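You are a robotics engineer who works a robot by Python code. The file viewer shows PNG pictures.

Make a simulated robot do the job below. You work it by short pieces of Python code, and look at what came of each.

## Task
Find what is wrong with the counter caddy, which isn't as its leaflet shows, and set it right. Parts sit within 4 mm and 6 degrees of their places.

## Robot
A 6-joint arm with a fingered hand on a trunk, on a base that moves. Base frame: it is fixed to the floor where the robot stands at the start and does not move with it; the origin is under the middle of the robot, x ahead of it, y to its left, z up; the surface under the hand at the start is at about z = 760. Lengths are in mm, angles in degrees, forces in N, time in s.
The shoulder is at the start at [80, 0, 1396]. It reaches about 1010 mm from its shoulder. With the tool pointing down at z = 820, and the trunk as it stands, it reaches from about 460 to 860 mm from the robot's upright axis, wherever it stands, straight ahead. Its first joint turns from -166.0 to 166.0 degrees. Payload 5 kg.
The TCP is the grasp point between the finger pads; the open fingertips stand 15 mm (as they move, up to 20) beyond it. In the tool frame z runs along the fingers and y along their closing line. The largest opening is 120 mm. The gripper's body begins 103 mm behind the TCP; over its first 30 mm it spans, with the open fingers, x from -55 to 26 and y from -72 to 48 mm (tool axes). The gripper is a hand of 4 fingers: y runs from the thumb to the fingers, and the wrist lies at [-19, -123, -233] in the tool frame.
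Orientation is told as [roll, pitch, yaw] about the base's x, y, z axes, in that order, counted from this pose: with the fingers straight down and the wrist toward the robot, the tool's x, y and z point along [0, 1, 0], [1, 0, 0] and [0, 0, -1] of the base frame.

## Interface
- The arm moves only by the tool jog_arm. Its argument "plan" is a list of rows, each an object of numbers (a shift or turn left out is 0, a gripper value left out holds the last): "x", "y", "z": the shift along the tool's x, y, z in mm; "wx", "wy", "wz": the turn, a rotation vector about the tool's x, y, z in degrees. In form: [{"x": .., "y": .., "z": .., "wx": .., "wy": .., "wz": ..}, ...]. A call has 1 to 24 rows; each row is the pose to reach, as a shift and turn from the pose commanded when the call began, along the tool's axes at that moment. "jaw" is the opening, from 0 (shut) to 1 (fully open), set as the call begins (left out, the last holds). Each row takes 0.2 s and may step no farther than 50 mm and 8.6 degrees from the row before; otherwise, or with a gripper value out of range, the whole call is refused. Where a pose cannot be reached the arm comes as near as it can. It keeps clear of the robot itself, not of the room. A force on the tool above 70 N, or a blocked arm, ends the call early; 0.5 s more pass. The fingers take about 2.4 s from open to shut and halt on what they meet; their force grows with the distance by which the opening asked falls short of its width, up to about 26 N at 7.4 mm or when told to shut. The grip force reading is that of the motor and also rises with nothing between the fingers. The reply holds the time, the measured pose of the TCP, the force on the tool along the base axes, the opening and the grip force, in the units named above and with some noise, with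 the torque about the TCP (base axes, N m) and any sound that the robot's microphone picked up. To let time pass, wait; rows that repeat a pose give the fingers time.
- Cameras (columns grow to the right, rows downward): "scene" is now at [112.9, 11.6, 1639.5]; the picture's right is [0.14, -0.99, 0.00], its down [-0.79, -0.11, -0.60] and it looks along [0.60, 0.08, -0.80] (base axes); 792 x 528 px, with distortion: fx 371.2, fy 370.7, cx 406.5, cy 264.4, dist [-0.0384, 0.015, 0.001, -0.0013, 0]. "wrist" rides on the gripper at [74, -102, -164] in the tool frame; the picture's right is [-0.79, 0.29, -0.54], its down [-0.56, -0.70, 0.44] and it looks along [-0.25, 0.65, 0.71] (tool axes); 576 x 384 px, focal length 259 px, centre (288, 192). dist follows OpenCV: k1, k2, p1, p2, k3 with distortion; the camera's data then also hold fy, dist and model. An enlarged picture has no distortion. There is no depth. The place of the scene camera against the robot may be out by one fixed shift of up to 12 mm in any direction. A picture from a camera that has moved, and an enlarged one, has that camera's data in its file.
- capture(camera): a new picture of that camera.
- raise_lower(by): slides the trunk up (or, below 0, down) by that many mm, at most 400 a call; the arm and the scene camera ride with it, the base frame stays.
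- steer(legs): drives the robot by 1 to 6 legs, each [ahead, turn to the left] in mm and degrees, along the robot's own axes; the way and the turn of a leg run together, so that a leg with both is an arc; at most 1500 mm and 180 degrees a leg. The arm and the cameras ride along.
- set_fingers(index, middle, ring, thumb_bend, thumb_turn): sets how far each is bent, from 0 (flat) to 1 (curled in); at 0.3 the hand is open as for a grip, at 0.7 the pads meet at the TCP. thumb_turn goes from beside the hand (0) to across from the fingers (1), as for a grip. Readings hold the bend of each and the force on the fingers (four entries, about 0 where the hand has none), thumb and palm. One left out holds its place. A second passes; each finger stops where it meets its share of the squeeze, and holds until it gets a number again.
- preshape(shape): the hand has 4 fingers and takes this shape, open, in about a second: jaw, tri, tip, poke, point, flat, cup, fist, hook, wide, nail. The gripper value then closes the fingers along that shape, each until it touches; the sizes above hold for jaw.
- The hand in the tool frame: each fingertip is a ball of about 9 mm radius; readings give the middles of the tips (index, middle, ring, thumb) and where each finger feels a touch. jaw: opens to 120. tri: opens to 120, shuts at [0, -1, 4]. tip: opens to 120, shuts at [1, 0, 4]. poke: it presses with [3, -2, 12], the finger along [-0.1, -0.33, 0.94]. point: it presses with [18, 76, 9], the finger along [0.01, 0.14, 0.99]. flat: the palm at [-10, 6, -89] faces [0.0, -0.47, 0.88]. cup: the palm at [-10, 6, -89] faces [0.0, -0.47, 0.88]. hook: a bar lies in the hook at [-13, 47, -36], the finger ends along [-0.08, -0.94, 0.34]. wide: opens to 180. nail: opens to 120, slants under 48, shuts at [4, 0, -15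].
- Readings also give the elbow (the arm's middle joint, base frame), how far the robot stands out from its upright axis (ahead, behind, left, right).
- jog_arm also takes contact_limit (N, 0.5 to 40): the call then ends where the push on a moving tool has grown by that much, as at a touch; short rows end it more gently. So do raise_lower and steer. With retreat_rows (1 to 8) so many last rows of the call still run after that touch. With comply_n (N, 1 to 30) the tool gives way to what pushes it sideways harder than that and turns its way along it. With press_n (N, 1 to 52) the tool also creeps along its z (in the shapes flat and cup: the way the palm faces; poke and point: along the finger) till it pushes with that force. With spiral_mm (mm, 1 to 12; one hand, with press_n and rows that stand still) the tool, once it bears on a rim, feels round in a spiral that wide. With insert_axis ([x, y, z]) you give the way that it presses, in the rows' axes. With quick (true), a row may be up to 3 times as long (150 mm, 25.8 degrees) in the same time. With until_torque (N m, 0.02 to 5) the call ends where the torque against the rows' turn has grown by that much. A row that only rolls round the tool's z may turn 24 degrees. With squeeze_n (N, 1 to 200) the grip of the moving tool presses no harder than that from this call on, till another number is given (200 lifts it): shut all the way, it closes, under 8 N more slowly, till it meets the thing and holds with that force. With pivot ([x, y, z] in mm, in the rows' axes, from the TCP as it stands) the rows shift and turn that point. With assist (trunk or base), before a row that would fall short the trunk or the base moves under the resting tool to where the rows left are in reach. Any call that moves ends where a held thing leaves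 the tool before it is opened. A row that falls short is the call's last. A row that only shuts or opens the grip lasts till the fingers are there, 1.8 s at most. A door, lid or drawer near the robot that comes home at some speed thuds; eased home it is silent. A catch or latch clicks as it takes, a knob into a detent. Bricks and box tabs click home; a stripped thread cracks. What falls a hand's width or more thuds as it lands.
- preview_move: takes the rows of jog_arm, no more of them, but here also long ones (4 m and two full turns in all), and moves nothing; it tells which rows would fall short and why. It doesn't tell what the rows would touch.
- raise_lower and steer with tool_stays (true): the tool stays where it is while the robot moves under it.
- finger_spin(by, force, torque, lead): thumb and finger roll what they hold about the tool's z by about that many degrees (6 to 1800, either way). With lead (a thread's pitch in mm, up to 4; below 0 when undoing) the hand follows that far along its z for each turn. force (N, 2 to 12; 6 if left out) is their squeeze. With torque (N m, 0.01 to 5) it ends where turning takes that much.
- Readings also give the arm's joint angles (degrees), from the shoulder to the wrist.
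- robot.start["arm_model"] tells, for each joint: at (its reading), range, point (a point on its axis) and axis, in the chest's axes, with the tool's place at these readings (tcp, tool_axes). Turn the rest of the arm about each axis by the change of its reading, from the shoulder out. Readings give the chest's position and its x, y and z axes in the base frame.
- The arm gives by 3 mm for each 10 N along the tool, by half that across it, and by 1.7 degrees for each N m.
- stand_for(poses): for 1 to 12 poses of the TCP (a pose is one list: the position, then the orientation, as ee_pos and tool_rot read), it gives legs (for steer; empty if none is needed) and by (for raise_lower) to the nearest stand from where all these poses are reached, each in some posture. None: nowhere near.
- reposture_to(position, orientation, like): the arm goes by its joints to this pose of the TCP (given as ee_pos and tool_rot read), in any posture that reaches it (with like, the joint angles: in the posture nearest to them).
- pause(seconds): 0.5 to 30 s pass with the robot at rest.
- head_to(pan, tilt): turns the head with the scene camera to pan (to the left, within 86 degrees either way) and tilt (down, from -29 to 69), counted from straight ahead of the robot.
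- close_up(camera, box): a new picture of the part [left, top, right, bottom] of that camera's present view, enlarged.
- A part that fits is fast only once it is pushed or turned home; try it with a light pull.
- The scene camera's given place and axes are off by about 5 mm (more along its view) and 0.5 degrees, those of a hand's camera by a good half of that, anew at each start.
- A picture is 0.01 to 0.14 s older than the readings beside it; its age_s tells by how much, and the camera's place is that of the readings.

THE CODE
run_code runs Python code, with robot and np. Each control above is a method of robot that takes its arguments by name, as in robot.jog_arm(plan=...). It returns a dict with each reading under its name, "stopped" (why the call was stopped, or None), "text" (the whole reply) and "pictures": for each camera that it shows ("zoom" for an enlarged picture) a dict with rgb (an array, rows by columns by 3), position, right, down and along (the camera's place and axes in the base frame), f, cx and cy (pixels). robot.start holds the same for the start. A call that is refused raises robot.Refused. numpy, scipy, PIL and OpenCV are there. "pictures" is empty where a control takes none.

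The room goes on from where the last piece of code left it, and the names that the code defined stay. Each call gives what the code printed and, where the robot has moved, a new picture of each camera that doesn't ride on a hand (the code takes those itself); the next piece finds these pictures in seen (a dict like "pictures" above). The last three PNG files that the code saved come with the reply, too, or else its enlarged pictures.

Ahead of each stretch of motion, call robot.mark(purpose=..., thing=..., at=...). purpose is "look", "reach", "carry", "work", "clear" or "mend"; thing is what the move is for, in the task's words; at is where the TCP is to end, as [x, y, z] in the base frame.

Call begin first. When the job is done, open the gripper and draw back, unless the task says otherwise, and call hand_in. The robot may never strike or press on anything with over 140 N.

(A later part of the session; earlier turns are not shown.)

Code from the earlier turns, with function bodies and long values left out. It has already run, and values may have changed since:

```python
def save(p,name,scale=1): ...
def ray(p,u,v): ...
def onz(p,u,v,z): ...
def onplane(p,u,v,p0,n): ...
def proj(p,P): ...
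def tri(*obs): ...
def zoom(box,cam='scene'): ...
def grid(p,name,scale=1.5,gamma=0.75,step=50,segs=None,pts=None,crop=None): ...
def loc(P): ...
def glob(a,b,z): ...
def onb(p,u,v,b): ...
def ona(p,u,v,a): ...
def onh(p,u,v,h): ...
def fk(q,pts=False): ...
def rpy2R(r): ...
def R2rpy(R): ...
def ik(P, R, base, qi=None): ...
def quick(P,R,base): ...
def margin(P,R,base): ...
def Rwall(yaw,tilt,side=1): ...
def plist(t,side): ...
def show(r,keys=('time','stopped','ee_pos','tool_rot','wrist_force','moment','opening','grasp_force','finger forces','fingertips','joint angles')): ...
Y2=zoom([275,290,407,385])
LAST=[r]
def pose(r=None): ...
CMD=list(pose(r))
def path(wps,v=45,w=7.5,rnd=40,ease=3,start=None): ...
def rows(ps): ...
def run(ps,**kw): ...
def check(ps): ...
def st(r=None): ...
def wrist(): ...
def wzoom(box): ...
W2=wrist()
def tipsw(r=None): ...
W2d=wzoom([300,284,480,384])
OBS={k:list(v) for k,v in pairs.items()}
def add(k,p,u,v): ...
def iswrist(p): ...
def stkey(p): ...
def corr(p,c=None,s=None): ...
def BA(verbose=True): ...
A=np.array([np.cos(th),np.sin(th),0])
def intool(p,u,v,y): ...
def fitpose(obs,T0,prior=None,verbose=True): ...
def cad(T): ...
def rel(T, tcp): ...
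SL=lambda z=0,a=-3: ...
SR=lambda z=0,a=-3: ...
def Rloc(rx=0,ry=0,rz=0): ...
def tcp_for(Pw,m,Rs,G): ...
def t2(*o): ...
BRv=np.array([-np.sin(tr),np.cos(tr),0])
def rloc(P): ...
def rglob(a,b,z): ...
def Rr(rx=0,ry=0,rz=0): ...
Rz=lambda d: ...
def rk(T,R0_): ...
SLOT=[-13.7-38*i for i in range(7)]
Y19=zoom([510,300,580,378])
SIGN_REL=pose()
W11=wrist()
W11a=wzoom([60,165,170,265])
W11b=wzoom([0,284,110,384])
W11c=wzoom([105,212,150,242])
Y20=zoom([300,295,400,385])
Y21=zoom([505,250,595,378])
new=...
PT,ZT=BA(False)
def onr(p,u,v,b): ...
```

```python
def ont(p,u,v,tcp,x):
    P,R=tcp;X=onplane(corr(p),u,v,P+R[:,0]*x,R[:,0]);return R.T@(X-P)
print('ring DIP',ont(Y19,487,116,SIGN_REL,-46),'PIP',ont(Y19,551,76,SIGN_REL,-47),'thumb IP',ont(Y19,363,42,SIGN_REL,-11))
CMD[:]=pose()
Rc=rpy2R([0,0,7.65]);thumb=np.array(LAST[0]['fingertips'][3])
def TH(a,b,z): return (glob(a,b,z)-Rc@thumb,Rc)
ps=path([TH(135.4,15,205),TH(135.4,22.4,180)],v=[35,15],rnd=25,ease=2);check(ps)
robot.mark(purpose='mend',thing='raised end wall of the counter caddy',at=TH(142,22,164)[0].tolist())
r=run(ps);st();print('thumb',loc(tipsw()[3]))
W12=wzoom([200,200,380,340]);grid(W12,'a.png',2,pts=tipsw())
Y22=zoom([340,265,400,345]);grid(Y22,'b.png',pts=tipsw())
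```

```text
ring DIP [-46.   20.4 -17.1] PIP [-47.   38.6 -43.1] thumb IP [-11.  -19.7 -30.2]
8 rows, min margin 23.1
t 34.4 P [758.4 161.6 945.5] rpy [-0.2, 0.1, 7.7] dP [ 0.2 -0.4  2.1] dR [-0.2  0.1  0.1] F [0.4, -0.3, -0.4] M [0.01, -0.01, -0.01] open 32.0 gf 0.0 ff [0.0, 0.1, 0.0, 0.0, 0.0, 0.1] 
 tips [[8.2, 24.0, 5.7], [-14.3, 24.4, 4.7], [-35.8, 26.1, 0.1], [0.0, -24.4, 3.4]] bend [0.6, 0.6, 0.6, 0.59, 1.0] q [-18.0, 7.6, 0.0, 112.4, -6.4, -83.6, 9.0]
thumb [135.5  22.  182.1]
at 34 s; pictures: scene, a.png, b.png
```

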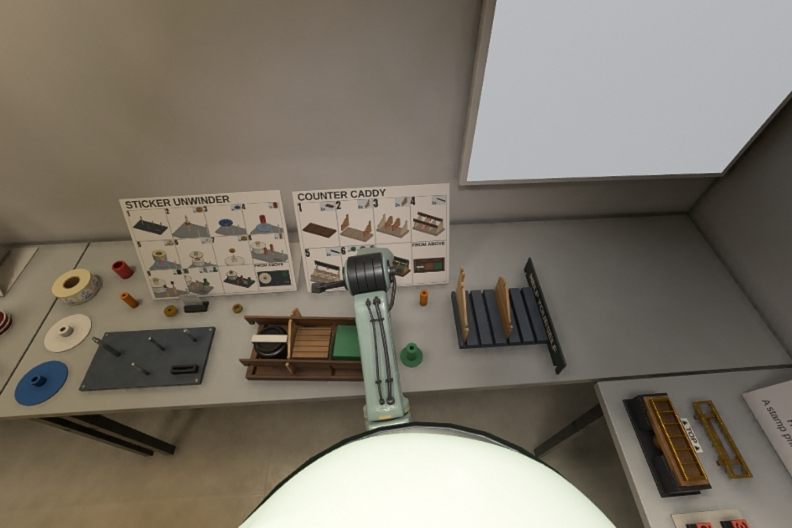

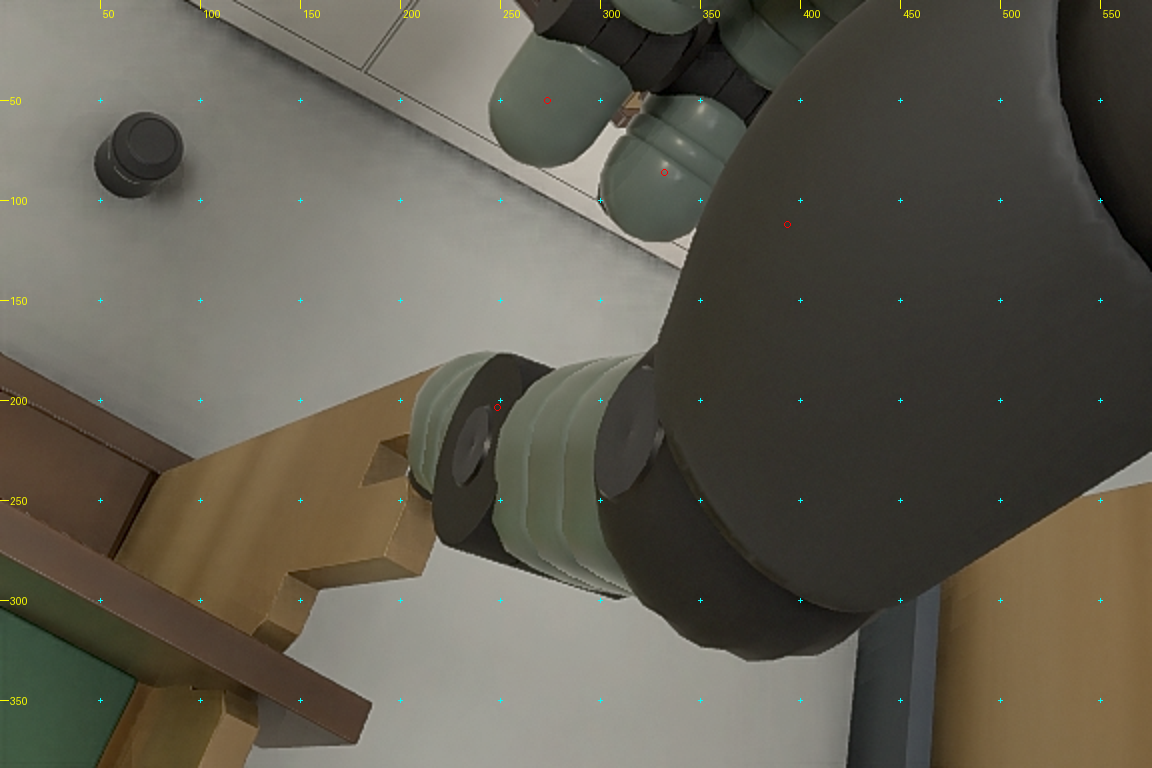

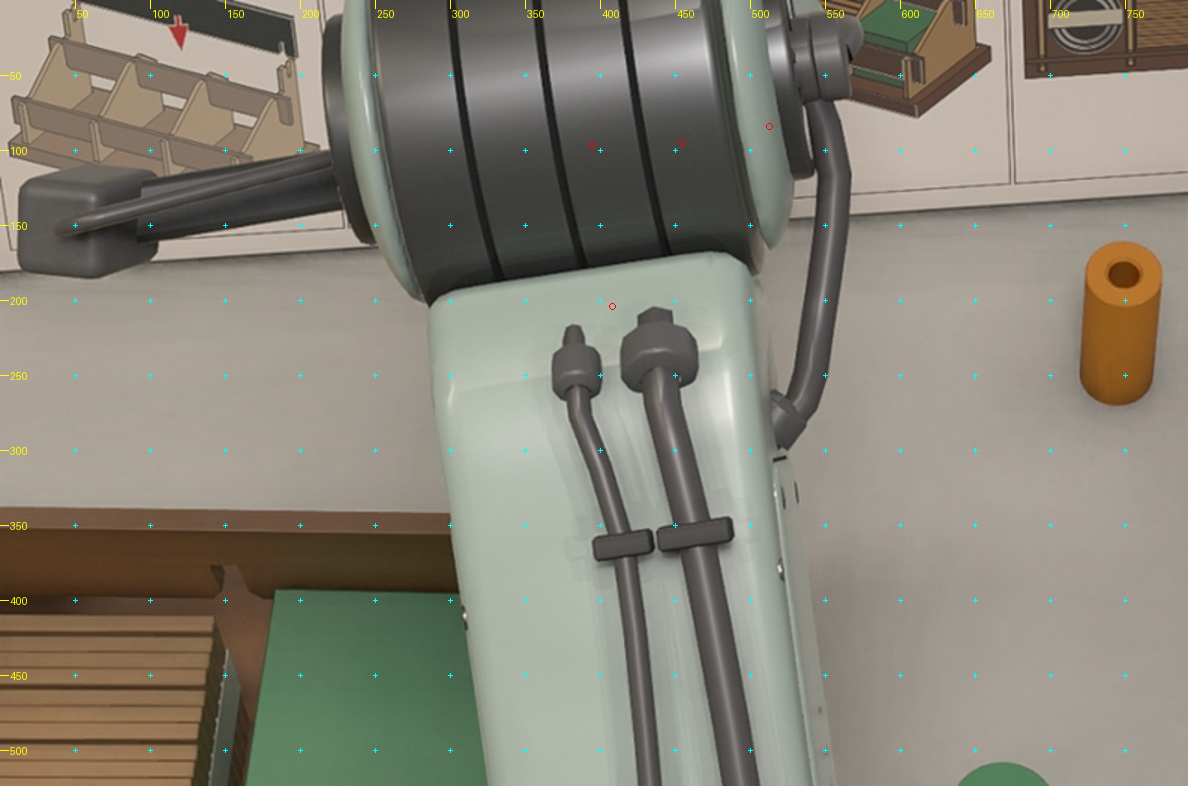

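```python
print(t2((W12,193,278),(W11a,243,148),(Y20,509,73)),t2((W12,210,287.5),(W11a,274,161),(Y20,523,73)))
r=run(path([TH(135.6,22.6,165)],v=3,ease=1),contact_limit=1.5);st();print('thumb',loc(tipsw()[3]))
P,R=pose()
for t in r.get('touch',[]):
    if t is not None and len(t)==3: print('touch',loc(P+R@np.array(t)))
```

```text
(array([117.7,  24.4, 170. ]), [0.5, 0.2, 0.7]) (array([117.9,  18.8, 169.5]), [0.4, 0.2, 0.5])
STOPPED stopped in row 6: the force on the tool changed by as much as was asked; the commanded pose now lies on the row's line, as far along as the tool got
t 36.1 P [757.8 161.6 935.1] rpy [-0.1, 0.1, 7.7] dP [0. 0. 0.] dR [0. 0. 0.] F [1.4, 0.1, 1.8] M [0.02, 0.04, 0.02] open 29.4 gf 0.1 ff [0.0, 0.0, 0.1, 0.1, 1.7, 0.0] 
 tips [[8.2, 24.0, 5.7], [-14.3, 24.4, 4.7], [-35.8, 26.1, 0.1], [-0.3, -25.3, 4.1]] bend [0.6, 0.6, 0.6, 0.61, 1.0] q [-18.0, 7.2, 0.0, 111.3, -6.4, -82.2, 9.1]
  >> touch: [-, -, -, [-0.2, -28.2, 14.6]]
  >> stopped in row 6: the force on the tool changed by as much as was asked; the commanded pose now lies on the row's line, as far along as the tool got
thumb [134.1  21.8 171. ]
touch [131.1  21.8 160.5]
at 36 s; pictures: scene
```

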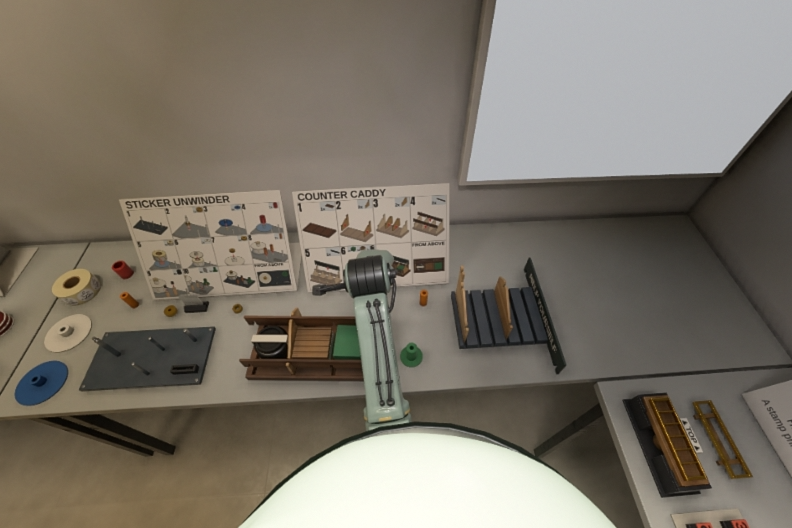

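```python
W13=wzoom([200,200,380,340]);W13f=wrist()
grid(W13,'a.png',2,pts=None);grid(W13f,'b.png',2)
print(proj(corr(W13),[glob(117.8,24.4,170),glob(117.8,18.8,170),glob(126,22,160.5),glob(126,16,160.5),PT['brail R top front'],PT['br R']]))
```

```text
[[208.1 277.3]
 [226.4 287.5]
 [209.6 256.4]
 [227.8 266.7]
 [182.8 350.4]
 [188.6 371.7]]
at 36 s; pictures: a.png, b.png
```

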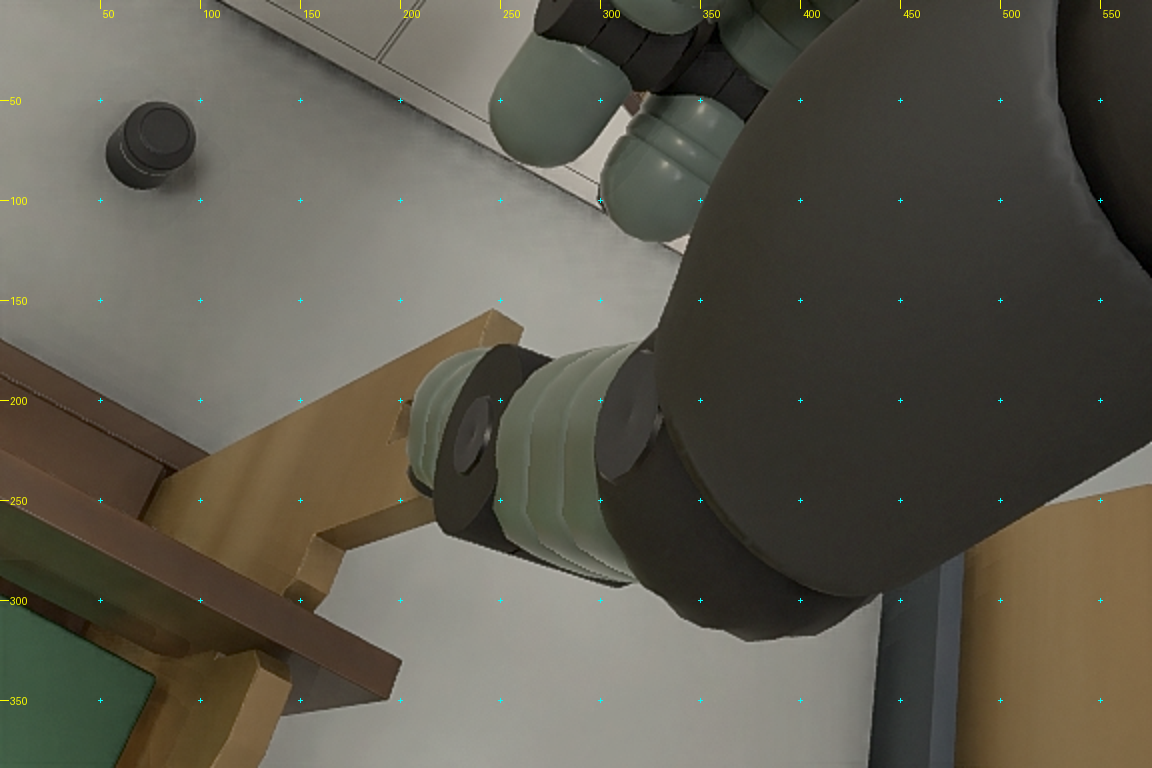

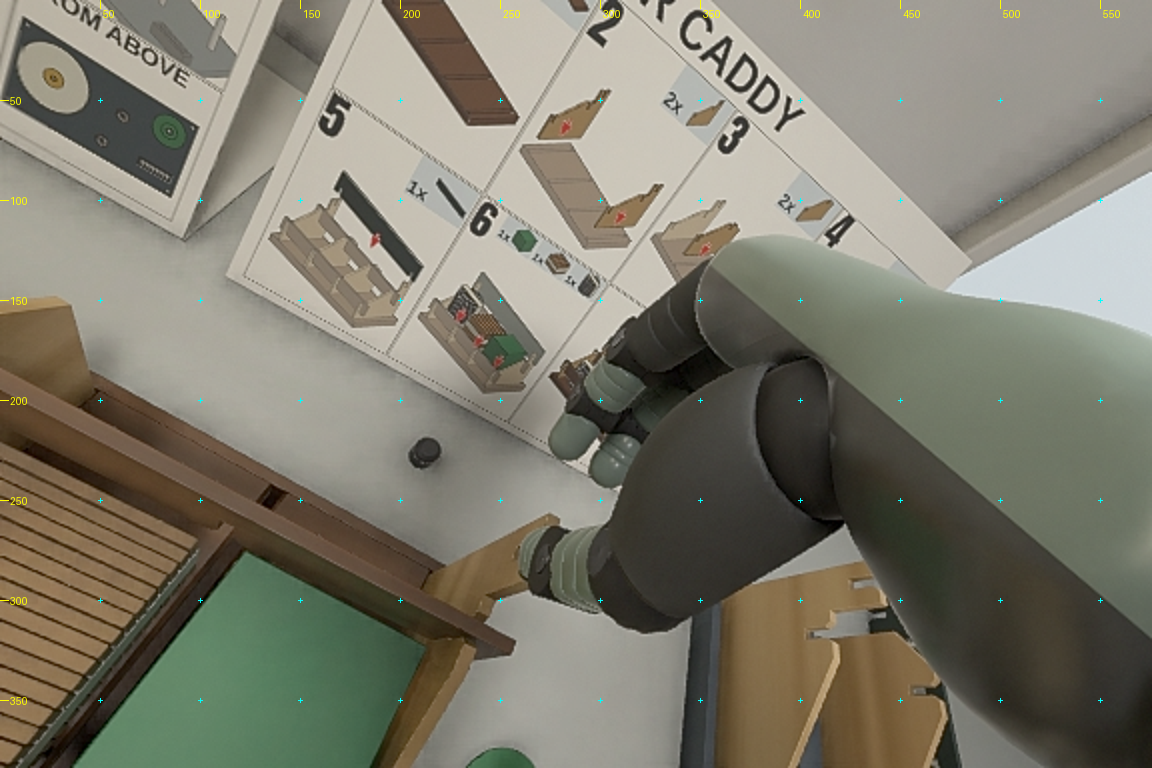

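```python
P0,R0=CMD
Rg=rpy2R([0,0,7.65+3.5])
hv=(glob(114.2,128,152),Rg)
ps=path([(P0+[0,0,22],R0),(glob(125,105,195),Rg),hv],v=[15,40,25],rnd=[10,25],ease=2);check(ps)
robot.mark(purpose='reach',thing='back rail of the counter caddy',at=glob(114.2,128,114).tolist())
r=run(ps,jaw=0.2);st()
W14=wrist();grid(W14,'a.png',2)
Y23=zoom([232,280,400,385]);grid(Y23,'b.png')
```

```text
8 rows, min margin 28.5
t 38.0 P [698.  259.6 911.7] rpy [0.1, -0.3, 11.2] dP [-0.9 -1.  -0.3] dR [ 0.2 -0.3  0.1] F [0.4, -0.5, 0.0] M [0.01, -0.02, -0.02] open 24.3 gf 0.0 ff [0.0, 0.0, 0.1, 0.0, 0.0, 0.0] 
 tips [[8.3, 20.9, 3.3], [-14.0, 21.1, 3.9], [-36.2, 21.4, 0.4], [-0.3, -21.5, 4.0]] bend [0.62, 0.62, 0.62, 0.62, 1.0] q [-33.4, 4.2, 0.0, 110.8, -13.3, -80.2, 20.4]
at 38 s; pictures: scene, a.png, b.png
```

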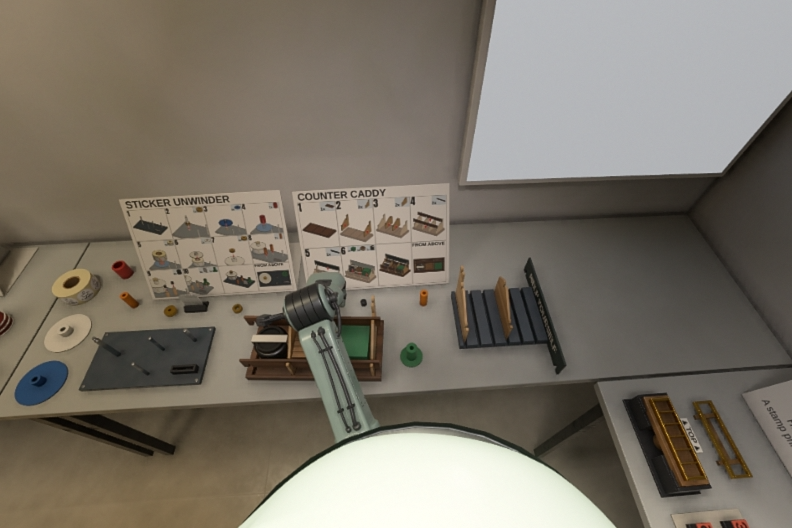

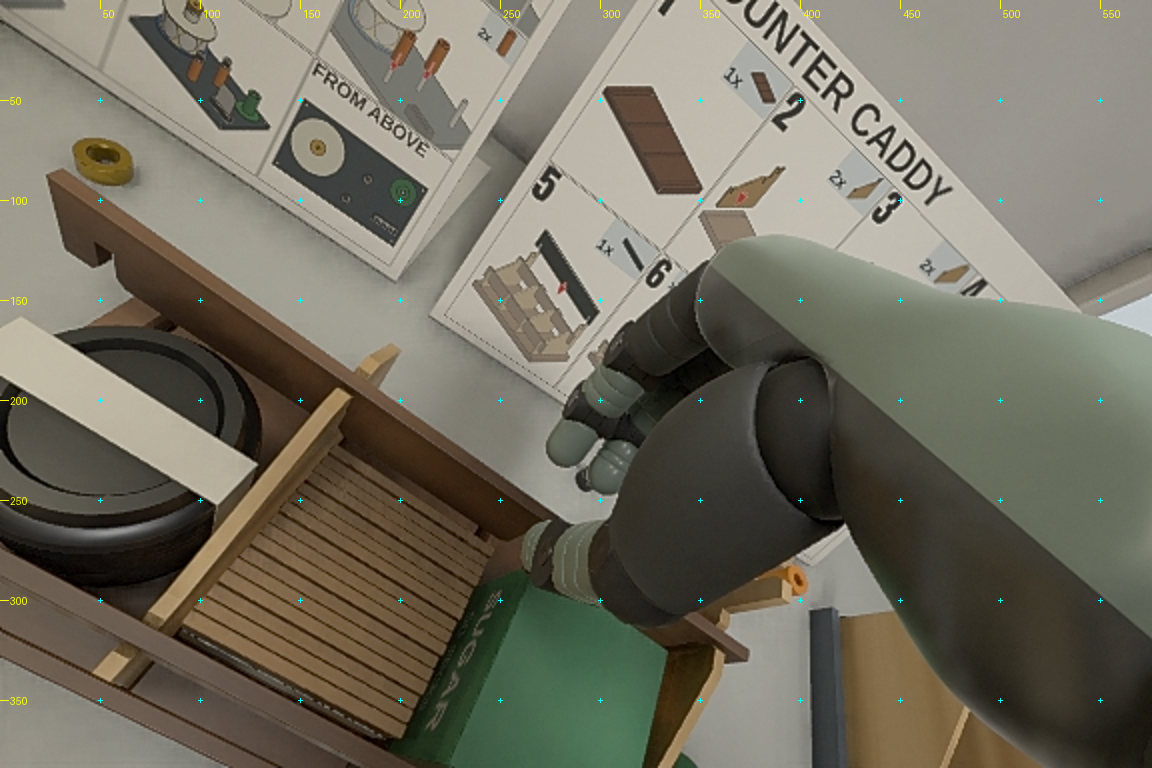

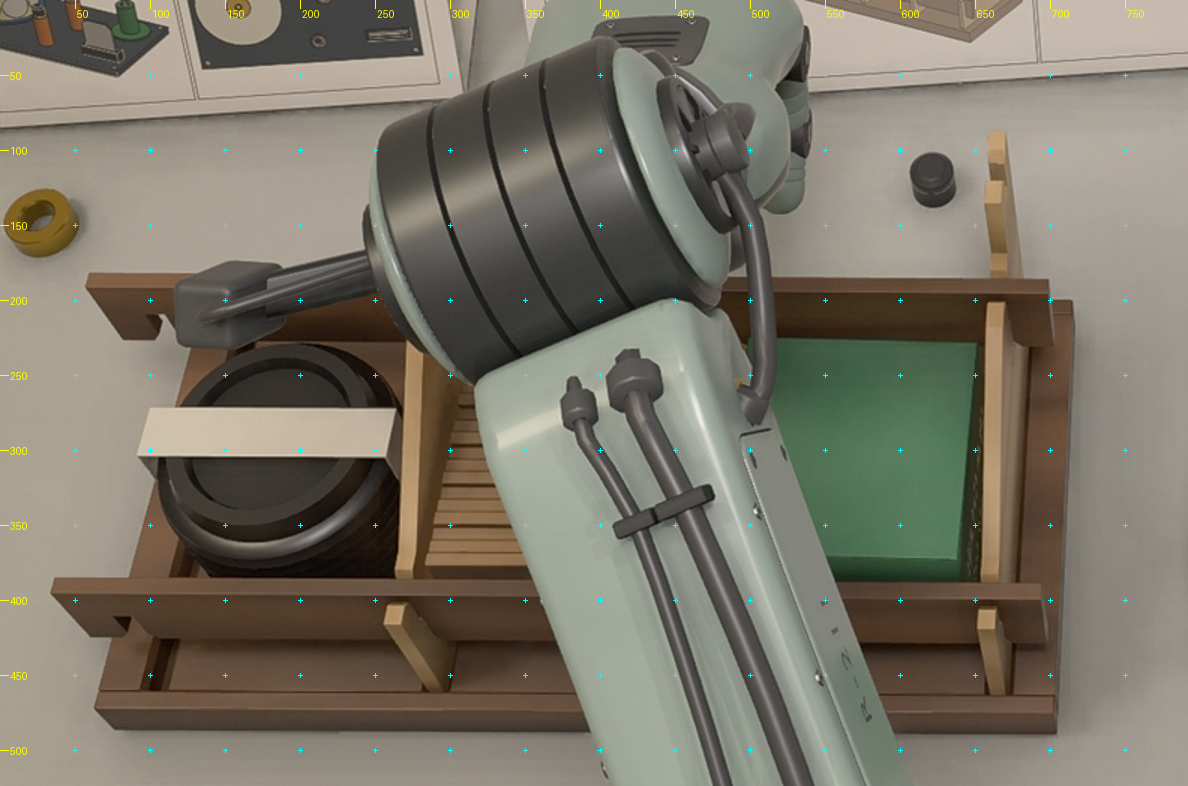

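```python
W14a=wzoom([10,75,130,175]);W14b=wzoom([320,275,410,345]);W14c=wzoom([30,165,220,355])
grid(W14a,'a.png',2,gamma=.6);grid(W14b,'b.png',2,gamma=.6);grid(W14c,'c.png',2,gamma=.6)
```

```text
at 38 s; pictures: a.png, b.png, c.png
```

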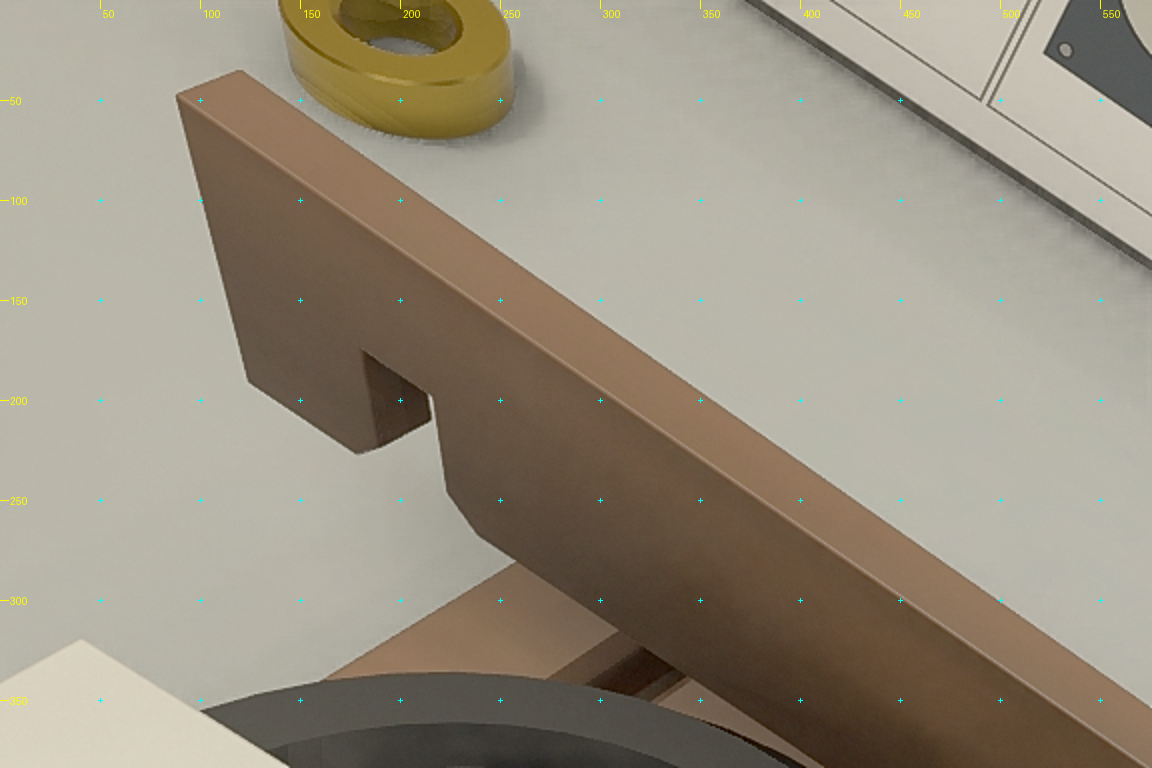

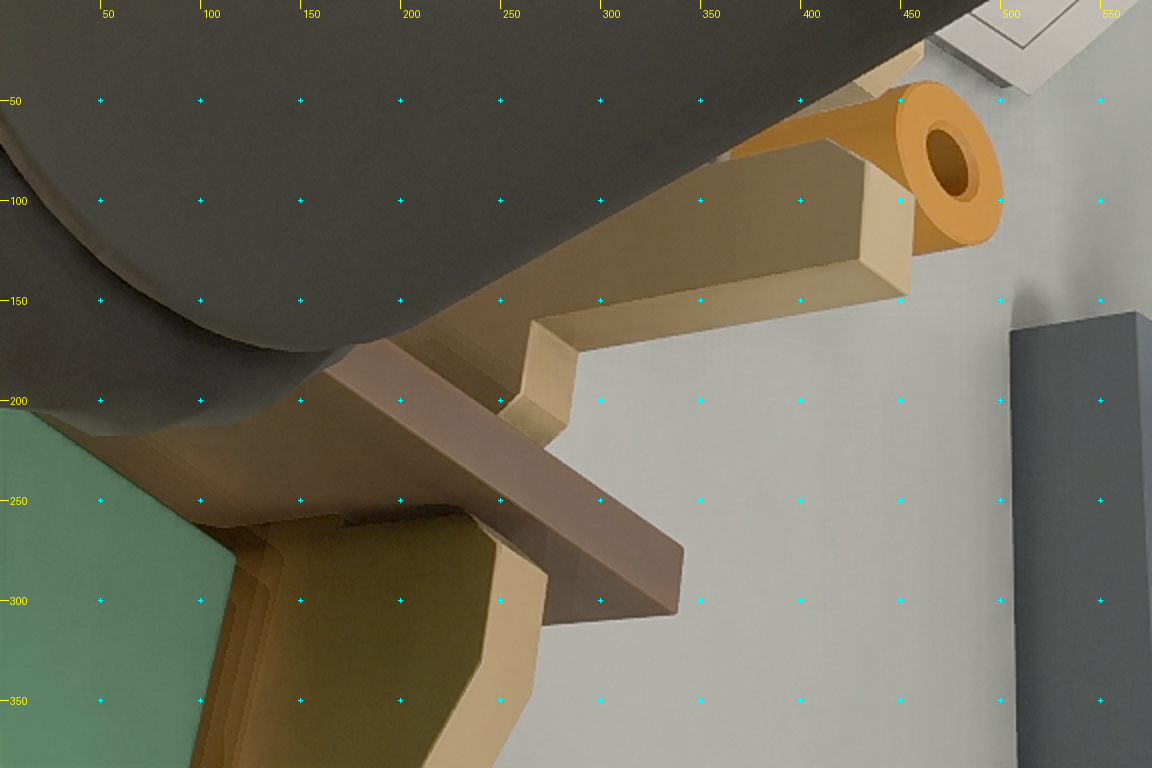

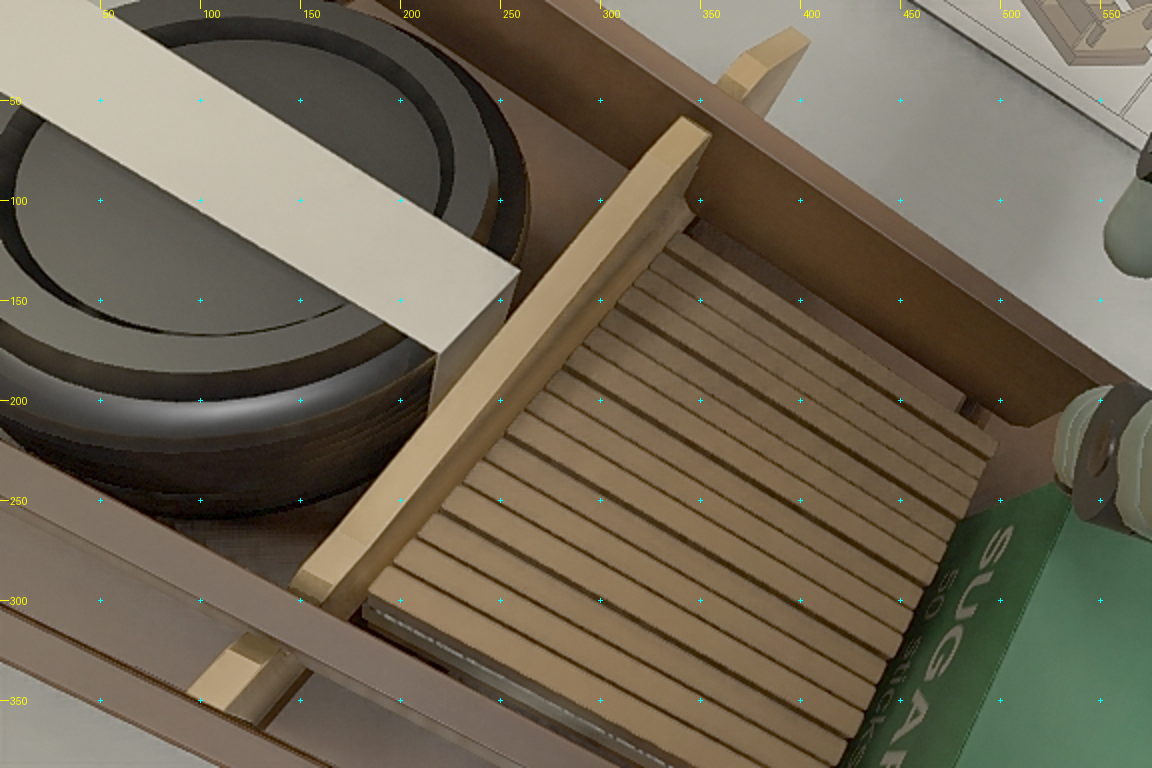

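```python
new={'b2 L':[(W14a,88,47.5),(Y23,57,192)],'b2 Lb':[(W14a,120,35),(Y23,60,182)],'b2 Lbot':[(W14a,123.5,191),(Y23,83,226)],'b2 R':[(W14b,339,307),(Y23,699,196)],'b2 Rb':[(W14b,342,274),(Y23,699,186)],
'p2 L':[(W14b,429.5,129.5),(Y23,656,139)],'p2 R':[(W14b,454.5,147.5),(Y23,668,139)],'d2 fL':[(W14c,93.5,346),(Y23,256,415)],'d2 fR':[(W14c,112,357),(Y23,268,416)],'bail FR':[(W14c,218.5,176.5),(Y23,258,305)],'bail BR':[(W14c,260,135),(Y23,264,272)]}
for k,o in new.items():
    for x in o: add(k,*x)
for x in [('bail BL',W14a,40.5,319.5),('bail BL',Y23,100,271),('bail FL',Y23,91,303),('FLtop',Y23,63,471),('FLbot',Y23,77,486),('FRtop',Y23,703,475),('BRtop',Y23,715,200),('rack BLbot',W14b,505,165),('rack BLtop',W14b,569,156),('stir FL',W14c,184,297),('leaf BR',W14b,515,47),('leaf BL',W14,214.5,157.5)]: add(*x)
OBS['stir BR']=[o for o in OBS['stir BR'] if o[0] is not W2]
PT,ZT=BA(False)
for k in list(new)+['FRtop','BRtop','FLtop','FRbot','FLbot','rim F','rim B','groove3 FR','bail BL','bail FL','stir FL','stir FR','stir BR']: print(k,loc(PT[k]))
print('div top',onh(corr(W14c),341,59,120),onh(corr(W14c),356,67,120),'div groove right edge',onh(corr(W14c),133,364,23.5))
print('grooves',[onh(corr(Y23),u,v,23.5)[:2] for u,v in [(92,460),(112,460),(300,461),(651,463),(674,463)]],[onh(corr(Y20),u,v,23.5)[:2] for u,v in [(54,465),(79,465),(285,467),(310,467),(517,469),(541,469)]])
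```

```text
scene [-1.44, -5.85, -4.23, -0.01, 0.26, -0.26] 
wrist [-0.69, -0.35, 1.7, 0.13, 0.26, 0.03] table 762.7 cost 46.4 known res [0.7 0.3 1.6 2.7 1.4]
b2 L [111.4 337.3 123.7]
b2 Lb [116.9 337.  124.1]
b2 Lbot [110.6 336.   85.9]
b2 R [111.7   1.4 125.4]
b2 Rb [117.2   1.6 125.6]
p2 L [126.8  22.5 160.5]
p2 R [127.1  16.4 160.2]
d2 fL [  6.3 221.4  85.5]
d2 fR [  6.  215.4  85.2]
bail FR [ 58.  226.9 102.5]
bail BR [ 75.5 226.4 105.1]
FRtop [ 0.1 -1.1 24.3]
BRtop [165.   -0.2  22.4]
FLtop [ -0.7 338.3  22.9]
FRbot [-0.3 -1.   2.6]
FLbot [ -1.5 337.6   2.8]
rim F [ 6.6 -0.4 22.5]
rim B [159.1  -0.2  23.2]
groove3 FR [ 7.1 14.1 22. ]
bail BL [ 74.8 310.8 105.5]
bail FL [ 56.7 310.8 105.3]
stir FL [ 26.6 211.   85.2]
stir FR [ 26.8 125.8  85.8]
stir BR [106.3 126.7  85.2]
div top [109.9 222.4 120. ] [110.7 216.3 120. ] div groove right edge [  6.5 213.4  23.5]
grooves [array([  4.9, 324.1]), array([  5.1, 313.4]), array([  5.7, 213.5]), array([ 6.8, 26.6]), array([ 6.9, 14.3])] [array([  5.8, 224. ]), array([  6. , 213.3]), array([  6.1, 124.5]), array([  6.3, 113.8]), array([ 6.4, 24.5]), array([ 6.5, 14.2])]
at 38 s; pictures: none, as the robot has not moved
```

```python
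CMD[:]=pose()
g=(glob(114.3,128,113),Rg)
r=run(path([g],v=14,ease=1.5));
r=run([g],jaw=0,squeeze_n=18);st();print(r.get('mean force'));print(loc(pose()[0]))
P,R=pose();print([loc(P+R@np.array(t)) for t in r['touch']])
W15=wrist();grid(W15,'a.png',2)
```

```text
t 41.4 P [699.3 261.3 874.2] rpy [0.1, 0.4, 11.6] dP [0.3 0.7 1.2] dR [0.  0.4 0.4] F [0.7, 0.2, 0.0] M [-0.04, 0.0, 0.16] open 0.5 gf 18.1 ff [7.4, 5.5, 3.8, 0.0, 16.2, 0.0] 
 tips [[5.9, 9.5, 4.0], [-14.1, 9.0, 5.2], [-36.1, 7.4, 1.3], [-0.2, -9.7, 4.0]] bend [0.7, 0.7, 0.7, 0.7, 1.0] q [-33.2, 3.2, 0.0, 105.6, -13.2, -74.6, 21.4]
  >> touch: [[7.2, 4.8, 4.2], [-13.8, 2.2, 5.4], [-34.8, 0.8, 1.5], [-0.4, -2.9, 3.9]]
[0.1, 0.05, 0.32]
[114.7 128.7 114.2]
[array([118.9, 136.2, 110. ]), array([117.8, 115.1, 108.8]), array([117.8,  94. , 112.6]), array([111.8, 128.1, 110.3])]
at 41 s; pictures: scene, a.png
```

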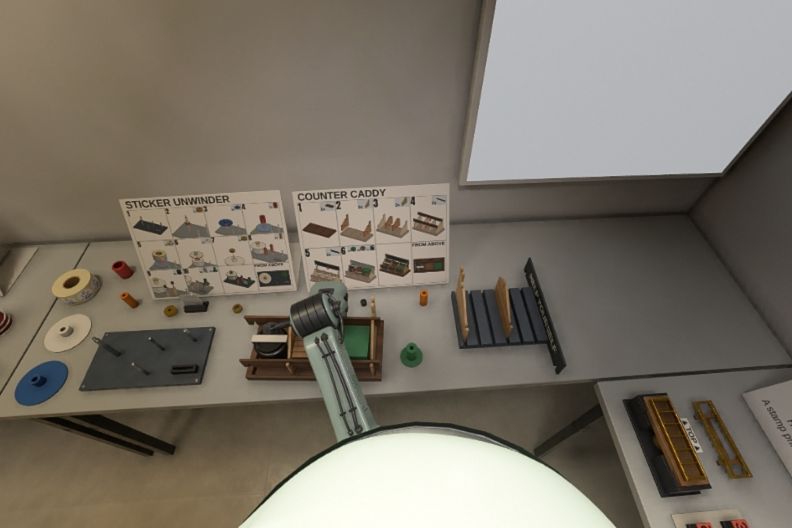

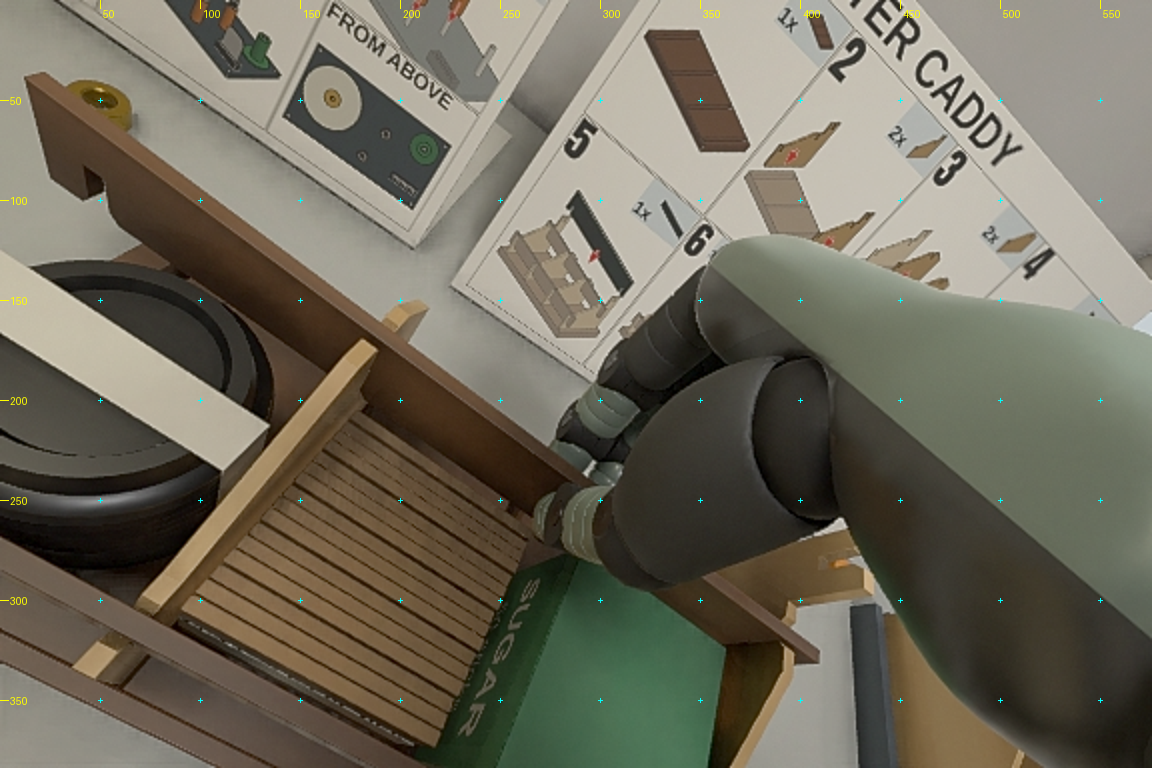

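```python
CMD[:]=pose();P0,R0=pose()
R1=Rz(2.6)@R0
r=run([(P0,Rz(1.3)@R0),(P0+[0,0,1],R1),(P0+[0,0,4],R1),(P0+[0,0,8],R1),(P0+[0,0,12],R1)],contact_limit=2.0);st()
W16=wrist();grid(W16,'a.png',2)
```

```text
t 42.9 P [700.9 261.5 885. ] rpy [0.0, 0.3, 13.7] dP [ 1.6  0.2 -1.2] dR [-0.1 -0.1 -0.5] F [-0.7, -0.1, -1.0] M [-0.04, 0.02, 0.05] open 0.1 gf 17.6 ff [8.0, 5.0, 2.9, 0.1, 16.5, 0.0] 
 tips [[6.9, 11.1, 4.9], [-15.2, 9.2, 5.5], [-35.6, 5.9, -0.3], [-0.2, -9.7, 4.0]] bend [0.69, 0.7, 0.71, 0.7, 1.0] q [-32.5, 3.5, 0.0, 107.2, -11.5, -75.9, 18.2]
  >> touch: [[8.3, 3.5, 6.0], [-13.6, 1.9, 5.3], [-34.8, -0.8, -0.2], [0.2, -2.9, 4.3]]
at 43 s; pictures: scene, a.png
```

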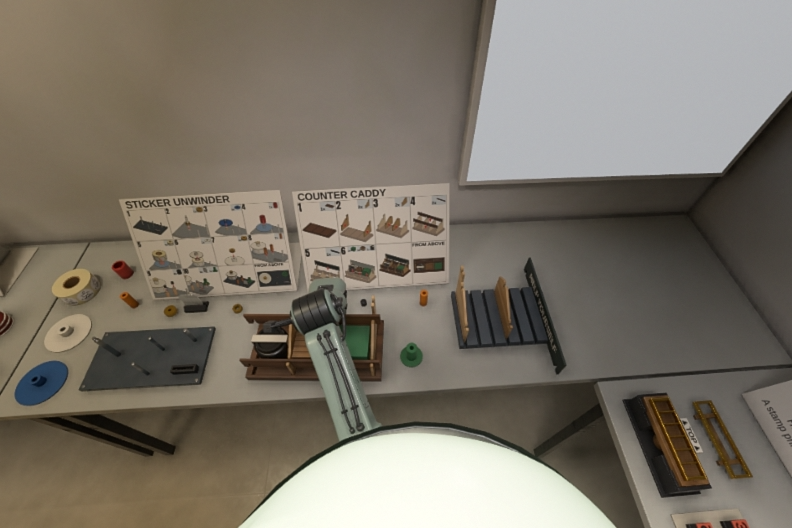

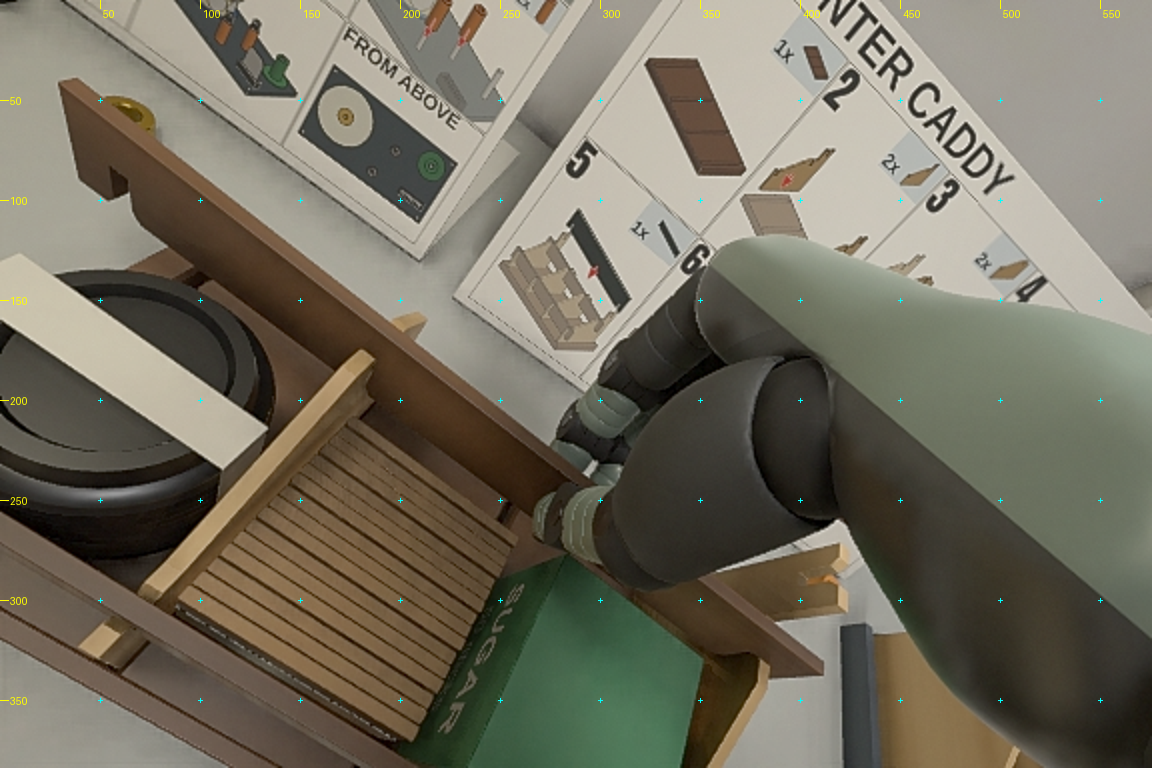

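```python
robot.mark(purpose='carry',thing='back rail of the counter caddy',at=rglob(-22,SLOT[4],35).tolist())
P0,R0=CMD
r=run(path([(P0-0.8*A+[0,0,34],R0)],v=5,ease=1),contact_limit=2.0);st()
W17a=wzoom([10,20,130,130]);W17b=wzoom([340,285,440,360]);Y24=zoom([232,270,400,385])
grid(W17a,'a.png',2,gamma=.6);grid(W17b,'b.png',2,gamma=.6);grid(Y24,'c.png')
```

```text
t 44.9 P [697.8 261.1 920.5] rpy [0.0, 0.3, 13.6] dP [-0.7 -0.1  0.3] dR [-0.1 -0.1 -0.6] F [-0.3, 0.8, -1.4] M [-0.02, -0.03, 0.01] open 0.0 gf 17.8 ff [10.3, 4.3, 1.8, 0.0, 16.3, 0.0] 
 tips [[6.9, 11.1, 4.9], [-14.1, 8.3, 5.0], [-35.1, 4.6, 0.7], [0.6, -9.1, 4.3]] bend [0.68, 0.7, 0.71, 0.7, 1.0] q [-32.7, 4.8, 0.0, 111.7, -11.4, -81.6, 17.3]
  >> touch: [[7.8, 5.1, 4.8], [-12.8, 1.5, 4.6], [-34.8, -1.9, 0.2], [-0.2, -1.6, 4.3]]
at 45 s; pictures: scene, a.png, b.png, c.png
```

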